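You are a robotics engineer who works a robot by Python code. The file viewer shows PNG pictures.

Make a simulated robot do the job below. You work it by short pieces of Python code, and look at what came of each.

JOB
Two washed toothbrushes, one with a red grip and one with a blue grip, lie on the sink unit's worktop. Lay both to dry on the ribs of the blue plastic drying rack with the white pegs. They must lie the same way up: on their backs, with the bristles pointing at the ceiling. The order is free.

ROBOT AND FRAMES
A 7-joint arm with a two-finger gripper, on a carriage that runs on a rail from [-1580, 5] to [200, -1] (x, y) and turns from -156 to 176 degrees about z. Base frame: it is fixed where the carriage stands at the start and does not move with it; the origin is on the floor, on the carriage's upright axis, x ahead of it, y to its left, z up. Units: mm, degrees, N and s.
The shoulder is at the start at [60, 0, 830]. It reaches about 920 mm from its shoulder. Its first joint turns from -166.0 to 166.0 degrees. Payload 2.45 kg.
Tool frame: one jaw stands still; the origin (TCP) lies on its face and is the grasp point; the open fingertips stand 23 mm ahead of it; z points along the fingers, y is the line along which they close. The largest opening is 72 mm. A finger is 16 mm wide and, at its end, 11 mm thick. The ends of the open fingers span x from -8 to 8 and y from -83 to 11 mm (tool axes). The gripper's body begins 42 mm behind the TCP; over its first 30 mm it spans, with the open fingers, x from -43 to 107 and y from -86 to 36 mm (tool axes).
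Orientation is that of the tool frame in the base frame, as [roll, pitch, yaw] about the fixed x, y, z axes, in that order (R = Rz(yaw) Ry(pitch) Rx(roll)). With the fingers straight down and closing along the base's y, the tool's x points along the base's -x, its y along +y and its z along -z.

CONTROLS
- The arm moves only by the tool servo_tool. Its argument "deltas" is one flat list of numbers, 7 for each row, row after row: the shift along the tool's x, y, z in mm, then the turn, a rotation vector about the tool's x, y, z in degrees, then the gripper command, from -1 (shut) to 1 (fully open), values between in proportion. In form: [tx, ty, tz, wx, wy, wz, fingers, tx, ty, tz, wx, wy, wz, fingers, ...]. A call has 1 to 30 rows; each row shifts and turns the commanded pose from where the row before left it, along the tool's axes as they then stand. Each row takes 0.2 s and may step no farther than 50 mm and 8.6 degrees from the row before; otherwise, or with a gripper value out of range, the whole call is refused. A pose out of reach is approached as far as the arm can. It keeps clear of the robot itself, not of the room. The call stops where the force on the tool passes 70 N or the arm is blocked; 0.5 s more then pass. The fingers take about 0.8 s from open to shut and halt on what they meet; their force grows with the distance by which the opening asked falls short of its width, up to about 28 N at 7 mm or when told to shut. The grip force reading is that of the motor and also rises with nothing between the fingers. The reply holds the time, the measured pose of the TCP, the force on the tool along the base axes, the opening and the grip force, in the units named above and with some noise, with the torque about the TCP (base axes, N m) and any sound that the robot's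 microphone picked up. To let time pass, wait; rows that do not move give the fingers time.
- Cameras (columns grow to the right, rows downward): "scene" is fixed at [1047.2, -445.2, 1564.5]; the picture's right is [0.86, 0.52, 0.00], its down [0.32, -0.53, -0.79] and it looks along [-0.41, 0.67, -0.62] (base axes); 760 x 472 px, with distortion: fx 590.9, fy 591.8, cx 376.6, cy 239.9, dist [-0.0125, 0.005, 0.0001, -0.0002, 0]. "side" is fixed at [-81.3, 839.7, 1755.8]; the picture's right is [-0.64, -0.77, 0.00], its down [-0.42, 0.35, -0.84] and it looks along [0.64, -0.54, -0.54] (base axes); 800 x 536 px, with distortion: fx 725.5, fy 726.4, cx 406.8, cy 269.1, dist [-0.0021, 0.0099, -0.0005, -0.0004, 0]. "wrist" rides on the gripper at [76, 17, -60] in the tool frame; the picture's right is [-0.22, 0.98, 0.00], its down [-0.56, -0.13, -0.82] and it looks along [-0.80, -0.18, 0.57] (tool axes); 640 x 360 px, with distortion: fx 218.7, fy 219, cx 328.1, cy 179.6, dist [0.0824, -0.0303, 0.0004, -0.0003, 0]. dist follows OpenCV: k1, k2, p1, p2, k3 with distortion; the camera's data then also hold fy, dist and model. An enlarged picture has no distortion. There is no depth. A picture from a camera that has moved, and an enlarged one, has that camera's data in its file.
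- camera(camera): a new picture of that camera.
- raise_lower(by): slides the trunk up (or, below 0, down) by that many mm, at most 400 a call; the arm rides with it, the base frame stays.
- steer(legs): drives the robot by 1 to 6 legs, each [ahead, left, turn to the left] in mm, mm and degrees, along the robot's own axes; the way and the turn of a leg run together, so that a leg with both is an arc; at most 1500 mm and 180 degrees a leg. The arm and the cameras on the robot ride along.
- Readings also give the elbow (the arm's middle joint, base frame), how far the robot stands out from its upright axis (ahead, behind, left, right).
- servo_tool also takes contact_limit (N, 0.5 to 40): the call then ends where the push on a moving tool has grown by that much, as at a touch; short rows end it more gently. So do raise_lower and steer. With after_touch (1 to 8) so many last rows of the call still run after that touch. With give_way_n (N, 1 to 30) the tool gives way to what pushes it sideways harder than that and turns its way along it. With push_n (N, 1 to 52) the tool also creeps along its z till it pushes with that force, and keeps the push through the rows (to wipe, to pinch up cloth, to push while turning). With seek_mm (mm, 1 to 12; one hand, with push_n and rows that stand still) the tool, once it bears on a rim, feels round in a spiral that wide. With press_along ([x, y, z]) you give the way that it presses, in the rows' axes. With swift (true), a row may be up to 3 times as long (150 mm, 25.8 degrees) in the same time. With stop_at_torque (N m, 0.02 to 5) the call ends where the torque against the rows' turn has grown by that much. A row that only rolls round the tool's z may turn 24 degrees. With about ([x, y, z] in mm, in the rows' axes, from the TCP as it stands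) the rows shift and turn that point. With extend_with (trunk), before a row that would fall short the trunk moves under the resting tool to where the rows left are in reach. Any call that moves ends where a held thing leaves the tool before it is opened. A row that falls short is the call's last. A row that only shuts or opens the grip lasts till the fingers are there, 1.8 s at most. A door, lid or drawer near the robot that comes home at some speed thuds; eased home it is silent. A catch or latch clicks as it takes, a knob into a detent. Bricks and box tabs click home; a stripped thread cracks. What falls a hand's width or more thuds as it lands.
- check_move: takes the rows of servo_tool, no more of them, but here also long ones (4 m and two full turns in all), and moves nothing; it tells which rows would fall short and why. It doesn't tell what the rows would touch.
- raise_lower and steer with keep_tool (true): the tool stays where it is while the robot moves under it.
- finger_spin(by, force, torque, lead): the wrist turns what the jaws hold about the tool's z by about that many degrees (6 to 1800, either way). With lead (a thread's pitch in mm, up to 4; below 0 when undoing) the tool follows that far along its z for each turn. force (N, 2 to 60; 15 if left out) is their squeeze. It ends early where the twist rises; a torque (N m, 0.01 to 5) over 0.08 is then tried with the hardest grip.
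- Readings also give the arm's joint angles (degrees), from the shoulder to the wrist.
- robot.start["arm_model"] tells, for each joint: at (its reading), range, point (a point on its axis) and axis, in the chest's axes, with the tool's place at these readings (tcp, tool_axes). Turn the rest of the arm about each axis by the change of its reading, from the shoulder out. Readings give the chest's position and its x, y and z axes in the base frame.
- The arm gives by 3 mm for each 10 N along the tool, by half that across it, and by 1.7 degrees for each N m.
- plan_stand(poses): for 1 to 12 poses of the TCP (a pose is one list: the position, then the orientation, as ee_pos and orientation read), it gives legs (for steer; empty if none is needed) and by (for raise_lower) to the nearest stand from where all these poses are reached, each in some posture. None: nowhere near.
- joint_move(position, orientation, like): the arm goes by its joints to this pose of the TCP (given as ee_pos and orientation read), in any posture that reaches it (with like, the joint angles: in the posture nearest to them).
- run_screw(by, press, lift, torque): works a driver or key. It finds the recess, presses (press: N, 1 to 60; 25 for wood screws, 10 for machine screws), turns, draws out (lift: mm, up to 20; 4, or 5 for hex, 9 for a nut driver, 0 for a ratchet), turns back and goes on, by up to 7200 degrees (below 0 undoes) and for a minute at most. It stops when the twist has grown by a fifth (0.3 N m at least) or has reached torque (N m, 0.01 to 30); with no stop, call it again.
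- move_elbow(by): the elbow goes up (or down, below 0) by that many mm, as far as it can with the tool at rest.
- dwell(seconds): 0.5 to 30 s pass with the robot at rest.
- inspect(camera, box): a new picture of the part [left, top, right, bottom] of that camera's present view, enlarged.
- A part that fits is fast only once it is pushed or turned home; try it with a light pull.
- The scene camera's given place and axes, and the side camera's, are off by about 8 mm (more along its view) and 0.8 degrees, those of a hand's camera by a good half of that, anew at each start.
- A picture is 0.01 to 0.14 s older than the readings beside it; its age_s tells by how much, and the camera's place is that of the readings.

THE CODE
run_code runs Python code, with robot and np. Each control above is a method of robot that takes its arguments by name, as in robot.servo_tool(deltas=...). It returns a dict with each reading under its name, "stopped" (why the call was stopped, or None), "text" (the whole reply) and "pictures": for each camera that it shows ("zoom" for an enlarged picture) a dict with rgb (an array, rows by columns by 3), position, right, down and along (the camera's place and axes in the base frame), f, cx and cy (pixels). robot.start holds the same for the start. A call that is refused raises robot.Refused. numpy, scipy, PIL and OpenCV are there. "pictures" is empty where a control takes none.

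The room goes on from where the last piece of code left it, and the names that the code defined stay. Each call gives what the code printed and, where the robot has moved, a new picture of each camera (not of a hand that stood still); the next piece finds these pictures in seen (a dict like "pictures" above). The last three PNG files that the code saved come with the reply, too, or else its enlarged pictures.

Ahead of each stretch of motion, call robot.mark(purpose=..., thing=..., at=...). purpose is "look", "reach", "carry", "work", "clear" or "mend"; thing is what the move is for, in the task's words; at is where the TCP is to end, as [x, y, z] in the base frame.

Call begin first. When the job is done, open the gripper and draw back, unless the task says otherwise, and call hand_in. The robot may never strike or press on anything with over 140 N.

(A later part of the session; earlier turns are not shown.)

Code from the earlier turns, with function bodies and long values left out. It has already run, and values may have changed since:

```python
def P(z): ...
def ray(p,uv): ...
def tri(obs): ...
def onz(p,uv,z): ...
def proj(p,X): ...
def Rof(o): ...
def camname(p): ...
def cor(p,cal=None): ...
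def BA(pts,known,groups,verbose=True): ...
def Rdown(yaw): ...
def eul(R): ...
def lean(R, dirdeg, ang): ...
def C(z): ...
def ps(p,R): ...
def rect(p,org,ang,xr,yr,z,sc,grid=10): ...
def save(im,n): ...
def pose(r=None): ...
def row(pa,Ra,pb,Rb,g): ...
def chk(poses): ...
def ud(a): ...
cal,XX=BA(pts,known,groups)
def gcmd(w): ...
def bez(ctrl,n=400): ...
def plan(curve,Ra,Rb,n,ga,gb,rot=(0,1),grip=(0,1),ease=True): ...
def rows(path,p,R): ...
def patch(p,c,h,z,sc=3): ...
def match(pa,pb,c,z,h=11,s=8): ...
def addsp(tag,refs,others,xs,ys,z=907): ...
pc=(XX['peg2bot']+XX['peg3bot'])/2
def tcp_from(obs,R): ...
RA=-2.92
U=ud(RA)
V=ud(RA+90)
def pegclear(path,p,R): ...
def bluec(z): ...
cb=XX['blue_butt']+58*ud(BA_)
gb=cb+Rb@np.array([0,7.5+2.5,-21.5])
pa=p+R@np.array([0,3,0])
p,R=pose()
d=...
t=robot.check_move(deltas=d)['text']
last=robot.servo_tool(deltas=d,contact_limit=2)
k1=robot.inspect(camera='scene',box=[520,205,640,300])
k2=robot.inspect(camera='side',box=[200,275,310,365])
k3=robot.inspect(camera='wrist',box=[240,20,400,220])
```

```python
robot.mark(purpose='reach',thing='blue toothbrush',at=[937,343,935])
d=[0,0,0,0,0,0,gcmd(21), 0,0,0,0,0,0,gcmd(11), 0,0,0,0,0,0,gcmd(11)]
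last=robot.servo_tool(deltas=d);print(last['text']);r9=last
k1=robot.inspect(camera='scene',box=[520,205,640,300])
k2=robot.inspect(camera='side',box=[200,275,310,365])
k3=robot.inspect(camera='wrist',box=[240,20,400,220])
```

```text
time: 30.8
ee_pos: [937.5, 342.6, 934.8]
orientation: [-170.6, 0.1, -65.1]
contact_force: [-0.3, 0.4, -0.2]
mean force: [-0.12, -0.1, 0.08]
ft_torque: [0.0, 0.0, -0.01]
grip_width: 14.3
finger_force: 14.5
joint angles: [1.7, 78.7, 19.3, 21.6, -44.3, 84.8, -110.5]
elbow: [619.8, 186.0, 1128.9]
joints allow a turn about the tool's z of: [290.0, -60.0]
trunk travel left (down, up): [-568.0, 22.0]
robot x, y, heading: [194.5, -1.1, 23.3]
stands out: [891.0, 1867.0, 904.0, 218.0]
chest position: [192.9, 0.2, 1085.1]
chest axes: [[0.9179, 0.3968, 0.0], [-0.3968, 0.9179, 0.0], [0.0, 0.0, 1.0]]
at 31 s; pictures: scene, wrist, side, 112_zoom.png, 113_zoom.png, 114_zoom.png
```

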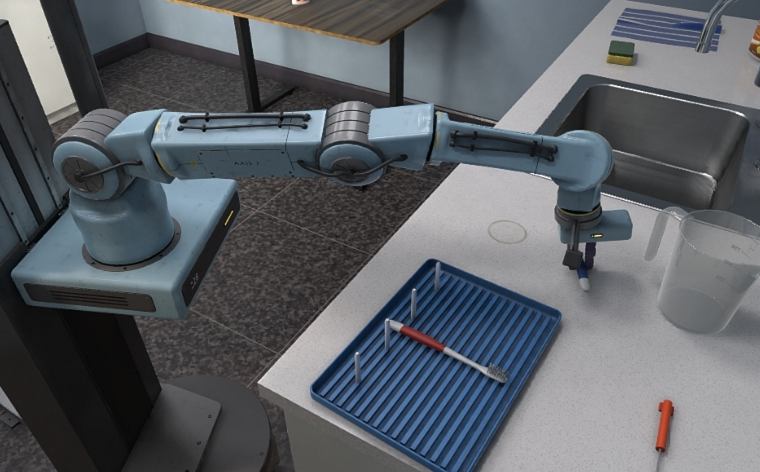

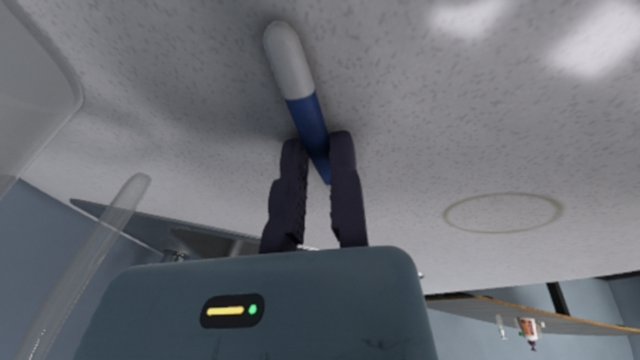

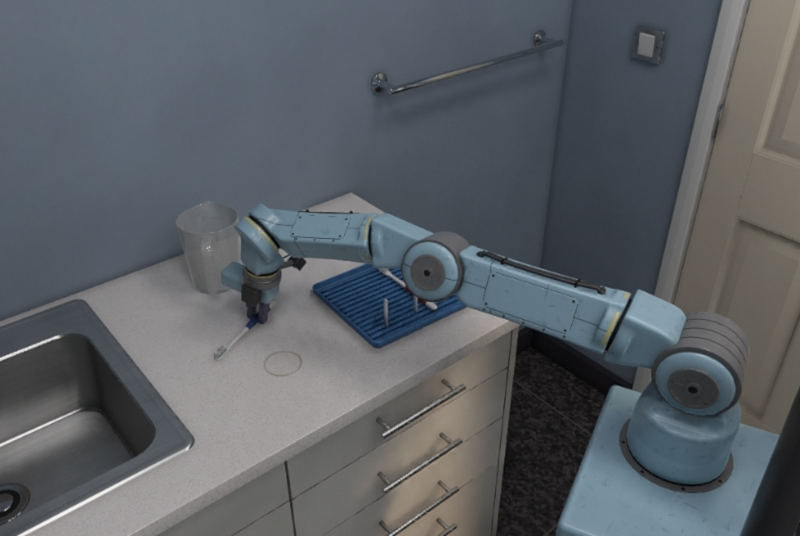

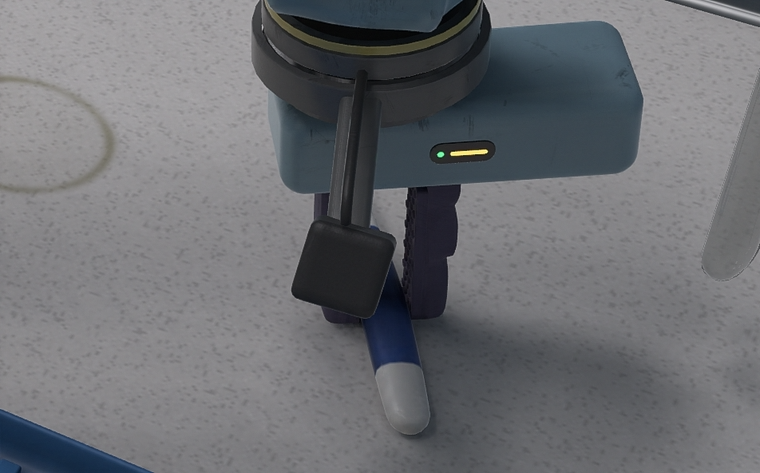

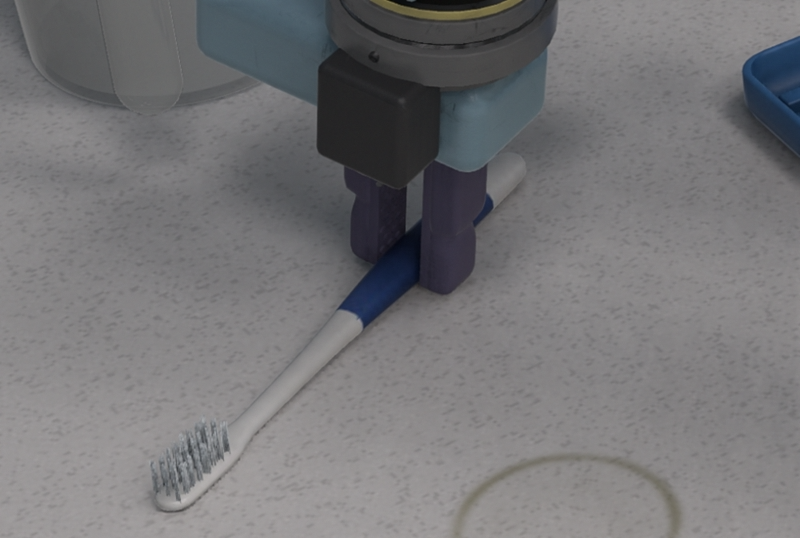

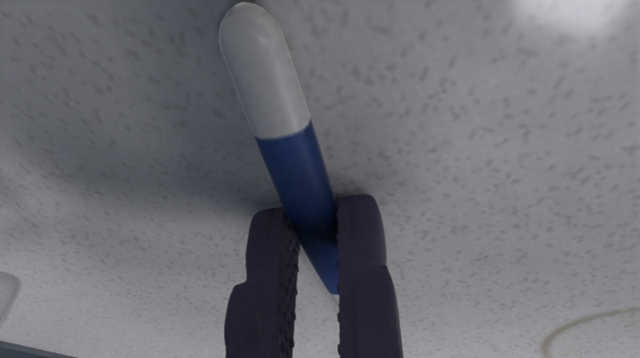

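```python
pegs=[XX[f'peg{i}top']+3*V for i in (1,2,3,4)]
p,R=pose()
Rp=lean(Rdown(180+RA),RA-90,8.0)
c=pc+33.5*U+73*V;c[2]=917.5+5.3+11
tgt=c-Rp@np.array([0,-7.3,21])
up=-R[:,2]
cv=bez([p,p+95*up,[*((p+tgt)[:2]/2+[-10,0]),1030],tgt+[0,0,100],tgt+[0,0,95],tgt])
path=plan(cv,R,Rp,29,gcmd(11),gcmd(11),rot=(.1,.76))
jug=min(min(np.linalg.norm((a+b@np.array([-132,-7,20]))[:2]-[1040,383]),np.linalg.norm((a+b@np.array([0,-86,-45]))[:2]-[1040,383])) for a,b,_ in path)
print(tgt,cv[:,2].max(),pegclear(path,p,R),jug)
d=rows(path,p,R)
t=robot.check_move(deltas=d)['text'];print(t)
assert pegclear(path,p,R)>14 and jug>28 and 'every row' in t
robot.mark(purpose='carry',thing='blue toothbrush',at=[float(tgt[0]),float(tgt[1]),float(tgt[2]-11)])
last=robot.servo_tool(deltas=d);print(last['text']);r10=last
k1=robot.inspect(camera='scene',box=[395,260,555,360])
k2=robot.inspect(camera='side',box=[330,255,450,335])
k3=robot.inspect(camera='wrist',box=[240,20,400,220])
```

```text
[801.76294119 149.40105871 953.57966581] 1036.15184098073 21.63210129787305 33.27776511866568
rows 29 max step 18.6 7.9
every row is in reach
time: 37.0
ee_pos: [801.8, 149.2, 953.2]
orientation: [-171.9, 0.1, 177.4]
contact_force: [0.1, -0.9, -0.4]
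ft_torque: [0.03, -0.01, -0.06]
grip_width: 14.3
finger_force: 14.3
joint angles: [5.8, 46.4, -3.7, 89.1, -21.3, 54.9, 7.8]
elbow: [552.7, 116.8, 1338.6]
joints allow a turn about the tool's z of: [270.0, -200.0]
trunk travel left (down, up): [-568.0, 22.0]
robot x, y, heading: [194.5, -1.1, 23.3]
stands out: [686.0, 1867.0, 904.0, 219.0]
chest position: [192.8, 0.2, 1085.3]
chest axes: [[0.9179, 0.3968, 0.0001], [-0.3968, 0.9179, -0.0001], [-0.0001, 0.0, 1.0]]
at 37 s; pictures: scene, wrist, side, 118_zoom.png, 119_zoom.png, 120_zoom.png
```

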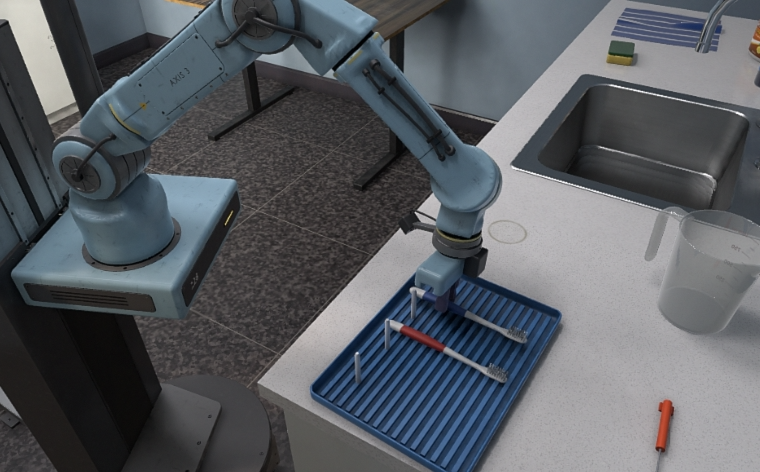

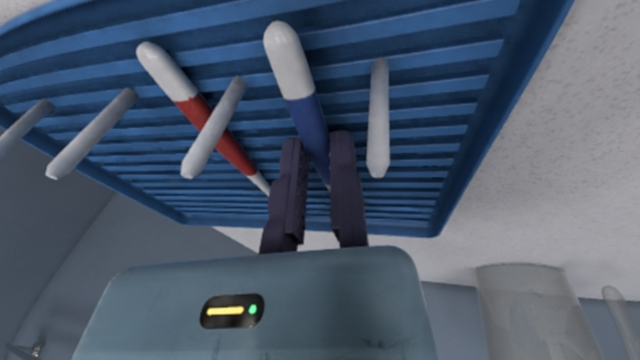

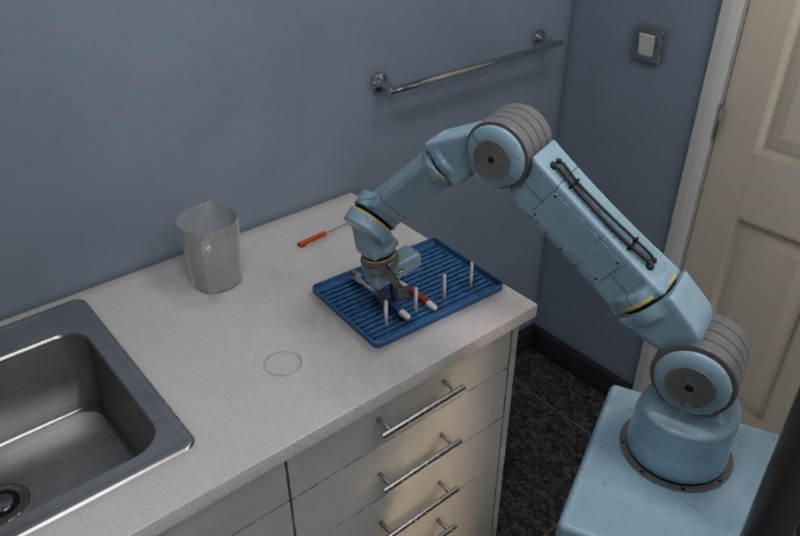

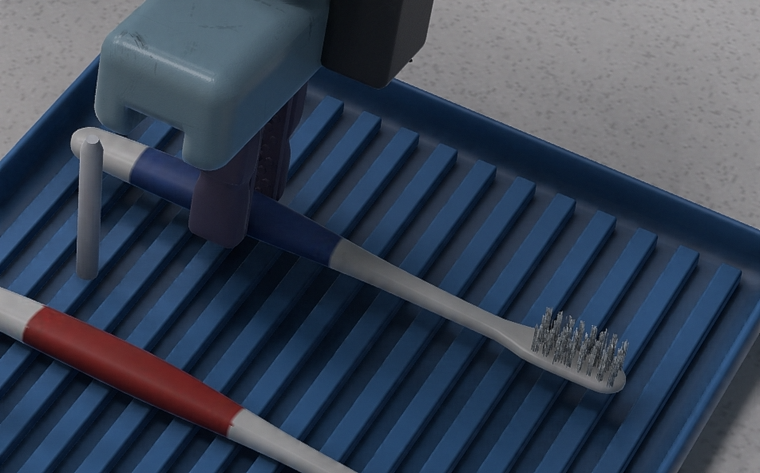

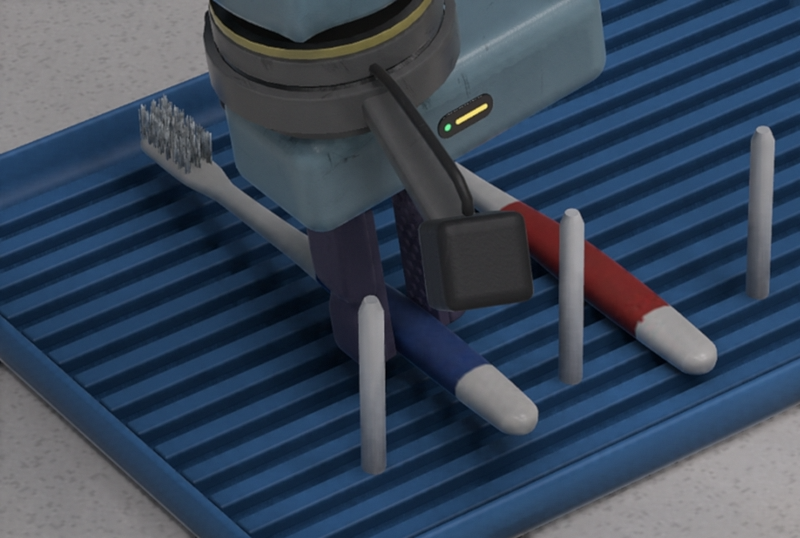

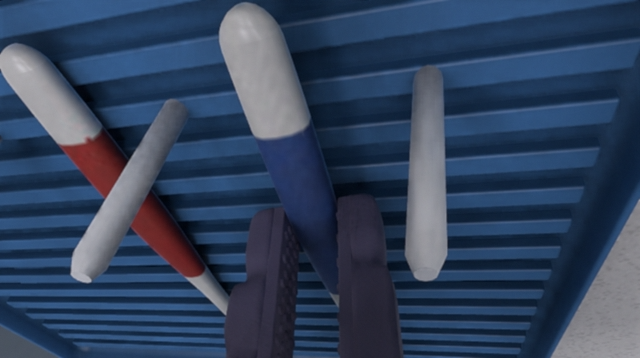

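```python
p,R=pose()
robot.mark(purpose='carry',thing='blue toothbrush',at=[801.8,149.3,942.5])
d=[]
for s in [3,3,2,1,1,1,1,1,1]: d+=[*map(float,R.T@np.array([0,0,-s])),0,0,0,gcmd(11)]
last=robot.servo_tool(deltas=d,contact_limit=2);print(last['text']);r11=last
k1=robot.inspect(camera='scene',box=[395,260,555,360])
k2=robot.inspect(camera='side',box=[330,255,450,335])
k3=robot.inspect(camera='wrist',box=[240,20,400,220])
```

```text
time: 39.2
ee_pos: [801.3, 148.9, 943.3]
orientation: [-171.9, 0.1, 177.4]
contact_force: [0.4, 0.0, 0.5]
ft_torque: [0.02, 0.0, -0.01]
grip_width: 14.3
finger_force: 14.7
joint angles: [5.7, 47.4, -3.8, 89.3, -21.0, 53.5, 8.4]
elbow: [556.0, 118.4, 1333.3]
joints allow a turn about the tool's z of: [270.0, -200.0]
trunk travel left (down, up): [-569.0, 21.0]
robot x, y, heading: [194.5, -1.1, 23.3]
stands out: [685.0, 1867.0, 904.0, 219.0]
chest position: [192.9, 0.2, 1085.3]
chest axes: [[0.9179, 0.3968, 0.0], [-0.3968, 0.9179, 0.0], [0.0, 0.0, 1.0]]
stopped in row 9: the force on the tool changed by as much as was asked; the commanded pose now lies on the row's line, as far along as the tool got
at 39 s; pictures: scene, wrist, side, 123_zoom.png, 124_zoom.png, 125_zoom.png
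```

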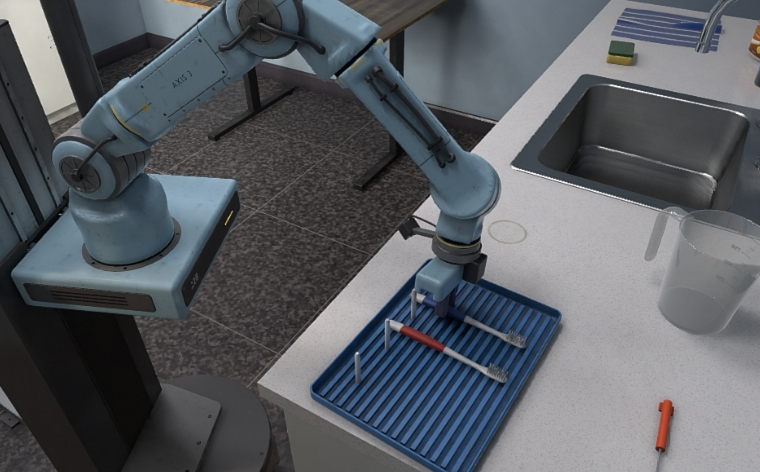

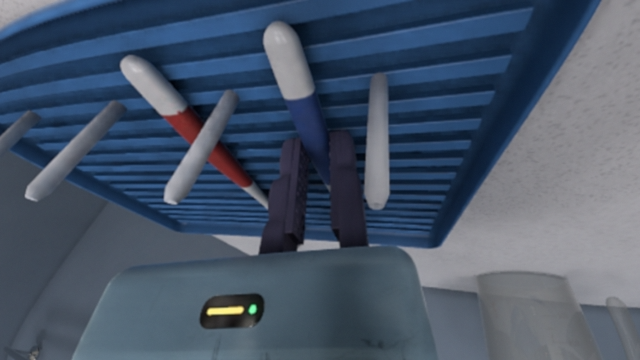

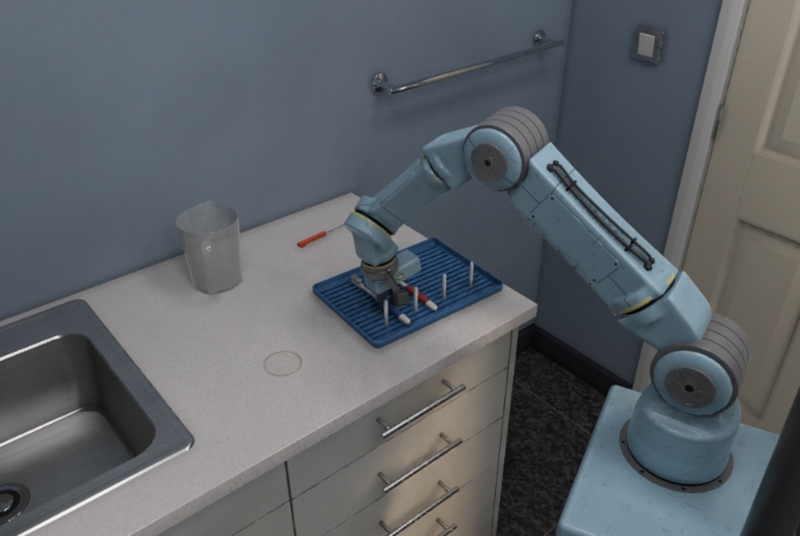

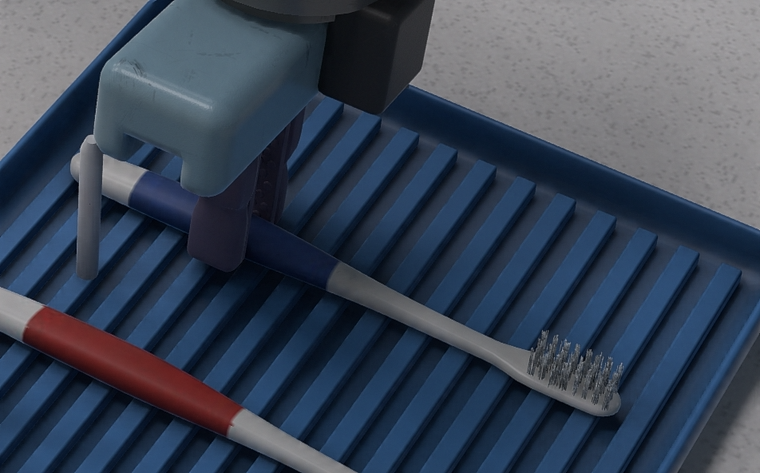

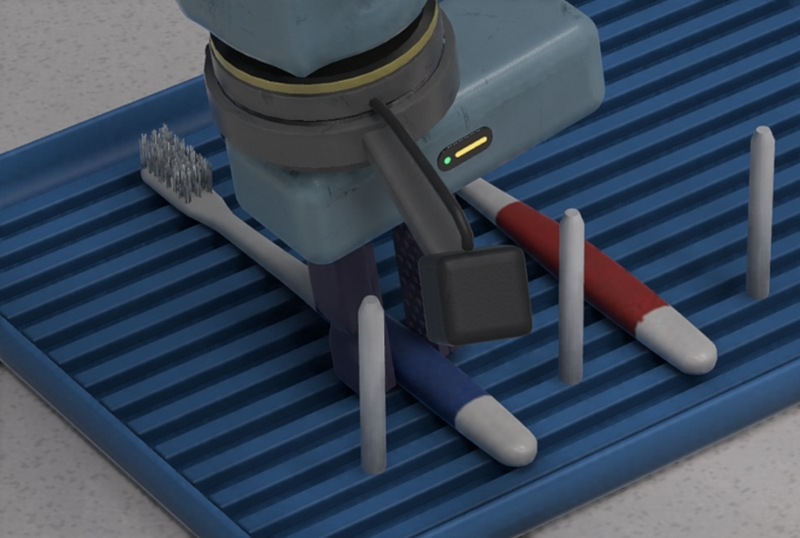

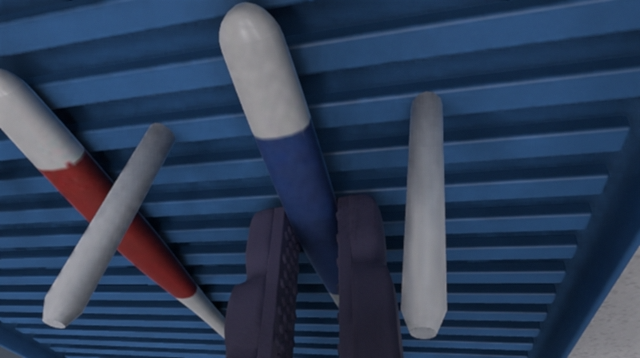

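```python
p,R=pose()
end=np.array([735,185,1110.])
pa=p+R@np.array([0,1.5,-2.5])
cv=bez([pa,pa+R@np.array([0,8,-70]),pa+[0,25,130],end])
path=plan(cv,R,Rdown(180+RA),12,gcmd(30),1,rot=(.3,1),grip=(.45,.9))
d=[0,0,0,0,0,0,gcmd(30), 0,1.5,-2.5,0,0,0,gcmd(30)]+rows(path,pa,R)
robot.mark(purpose='clear',thing='blue toothbrush',at=end.tolist())
last=robot.servo_tool(deltas=d);print(last['text'])
f1=robot.inspect(camera='scene',box=[370,280,550,395])
f2=robot.inspect(camera='side',box=[335,250,455,330])
f3=robot.inspect(camera='wrist',box=[170,0,400,170])
```

```text
rows 12 max step 24.9 1.2
time: 42.7
ee_pos: [736.7, 185.9, 1109.5]
orientation: [-180.0, 0.0, 176.8]
contact_force: [0.6, 0.1, 0.2]
ft_torque: [0.0, 0.0, 0.01]
grip_width: 72.3
finger_force: 0.1
joint angles: [4.5, 27.1, -0.7, 94.7, -18.4, 68.3, 2.5]
elbow: [457.2, 94.8, 1429.3]
joints allow a turn about the tool's z of: [280.0, -200.0]
trunk travel left (down, up): [-569.0, 21.0]
robot x, y, heading: [194.5, -1.1, 23.3]
stands out: [632.0, 1867.0, 904.0, 218.0]
chest position: [192.9, 0.3, 1085.3]
chest axes: [[0.9179, 0.3968, -0.0001], [-0.3968, 0.9179, 0.0], [0.0001, 0.0, 1.0]]
at 43 s; pictures: scene, wrist, side, 128_zoom.png, 129_zoom.png, 130_zoom.png
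```

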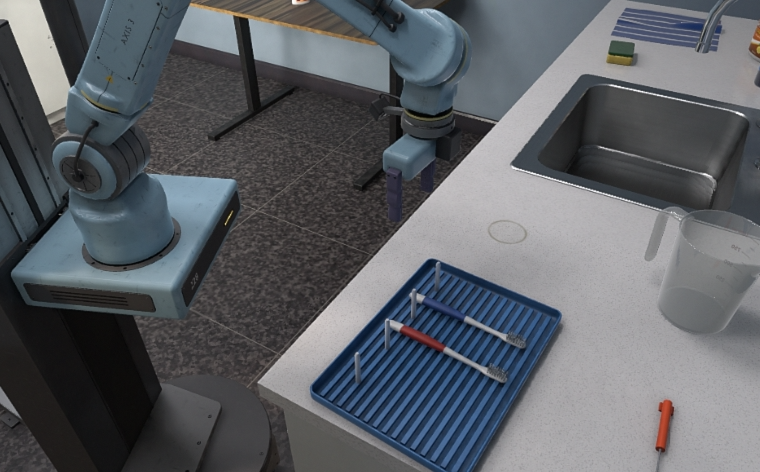

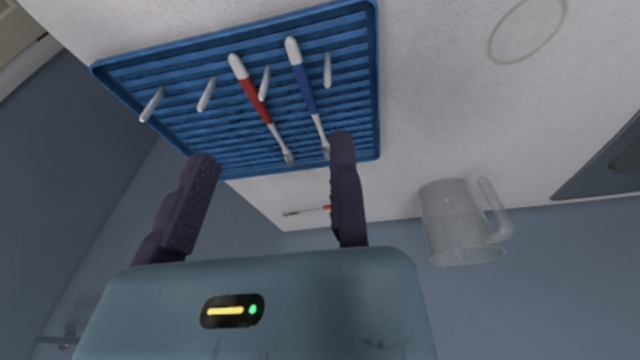

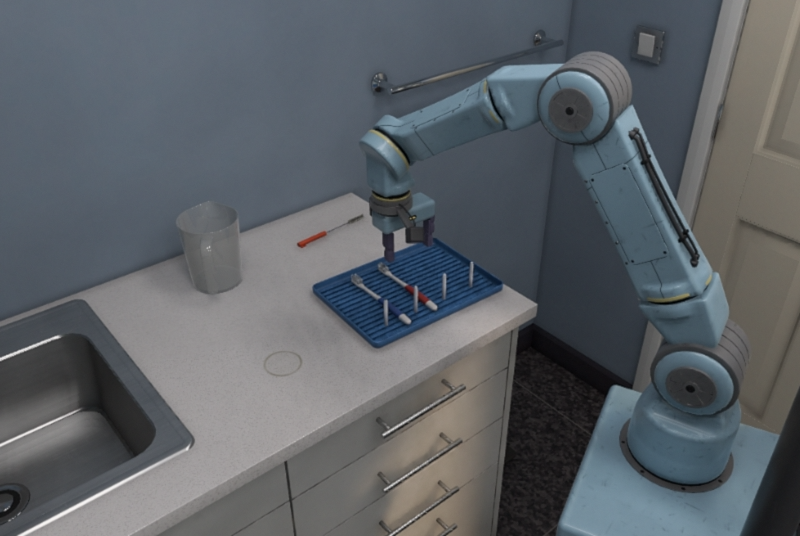

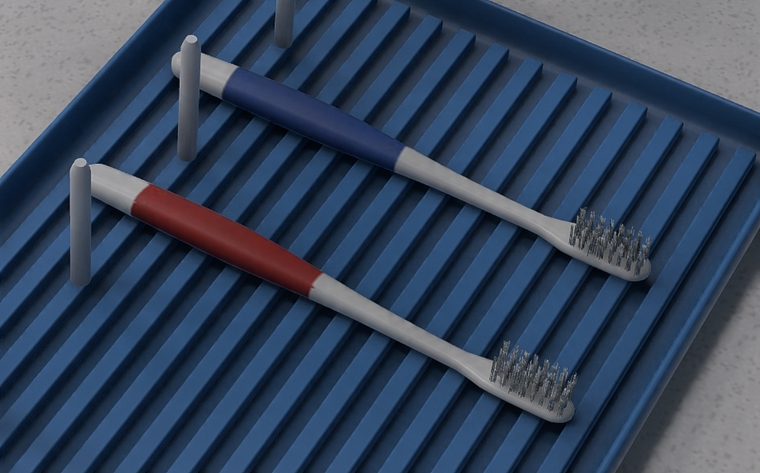

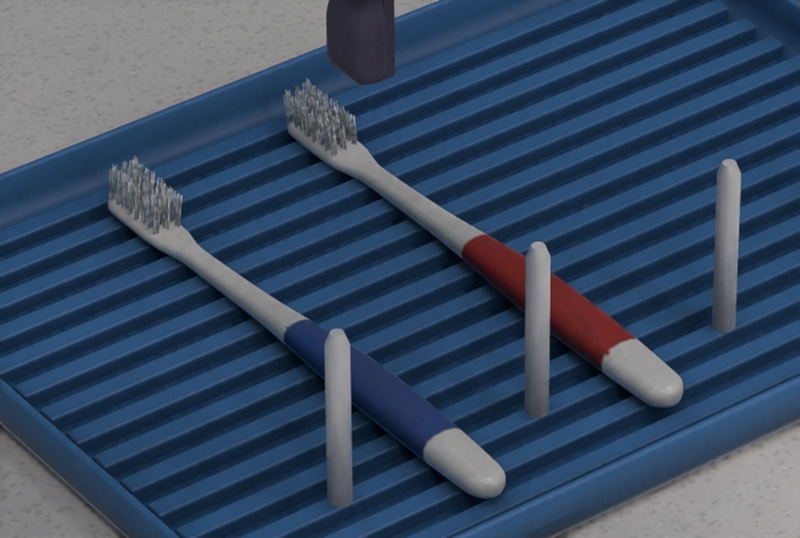

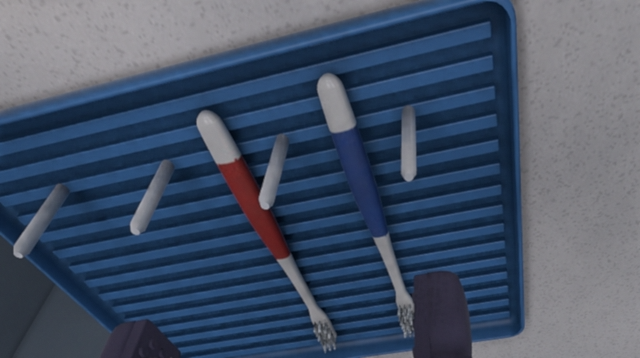

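Request:
hand_in()

```text
Handed in.
```

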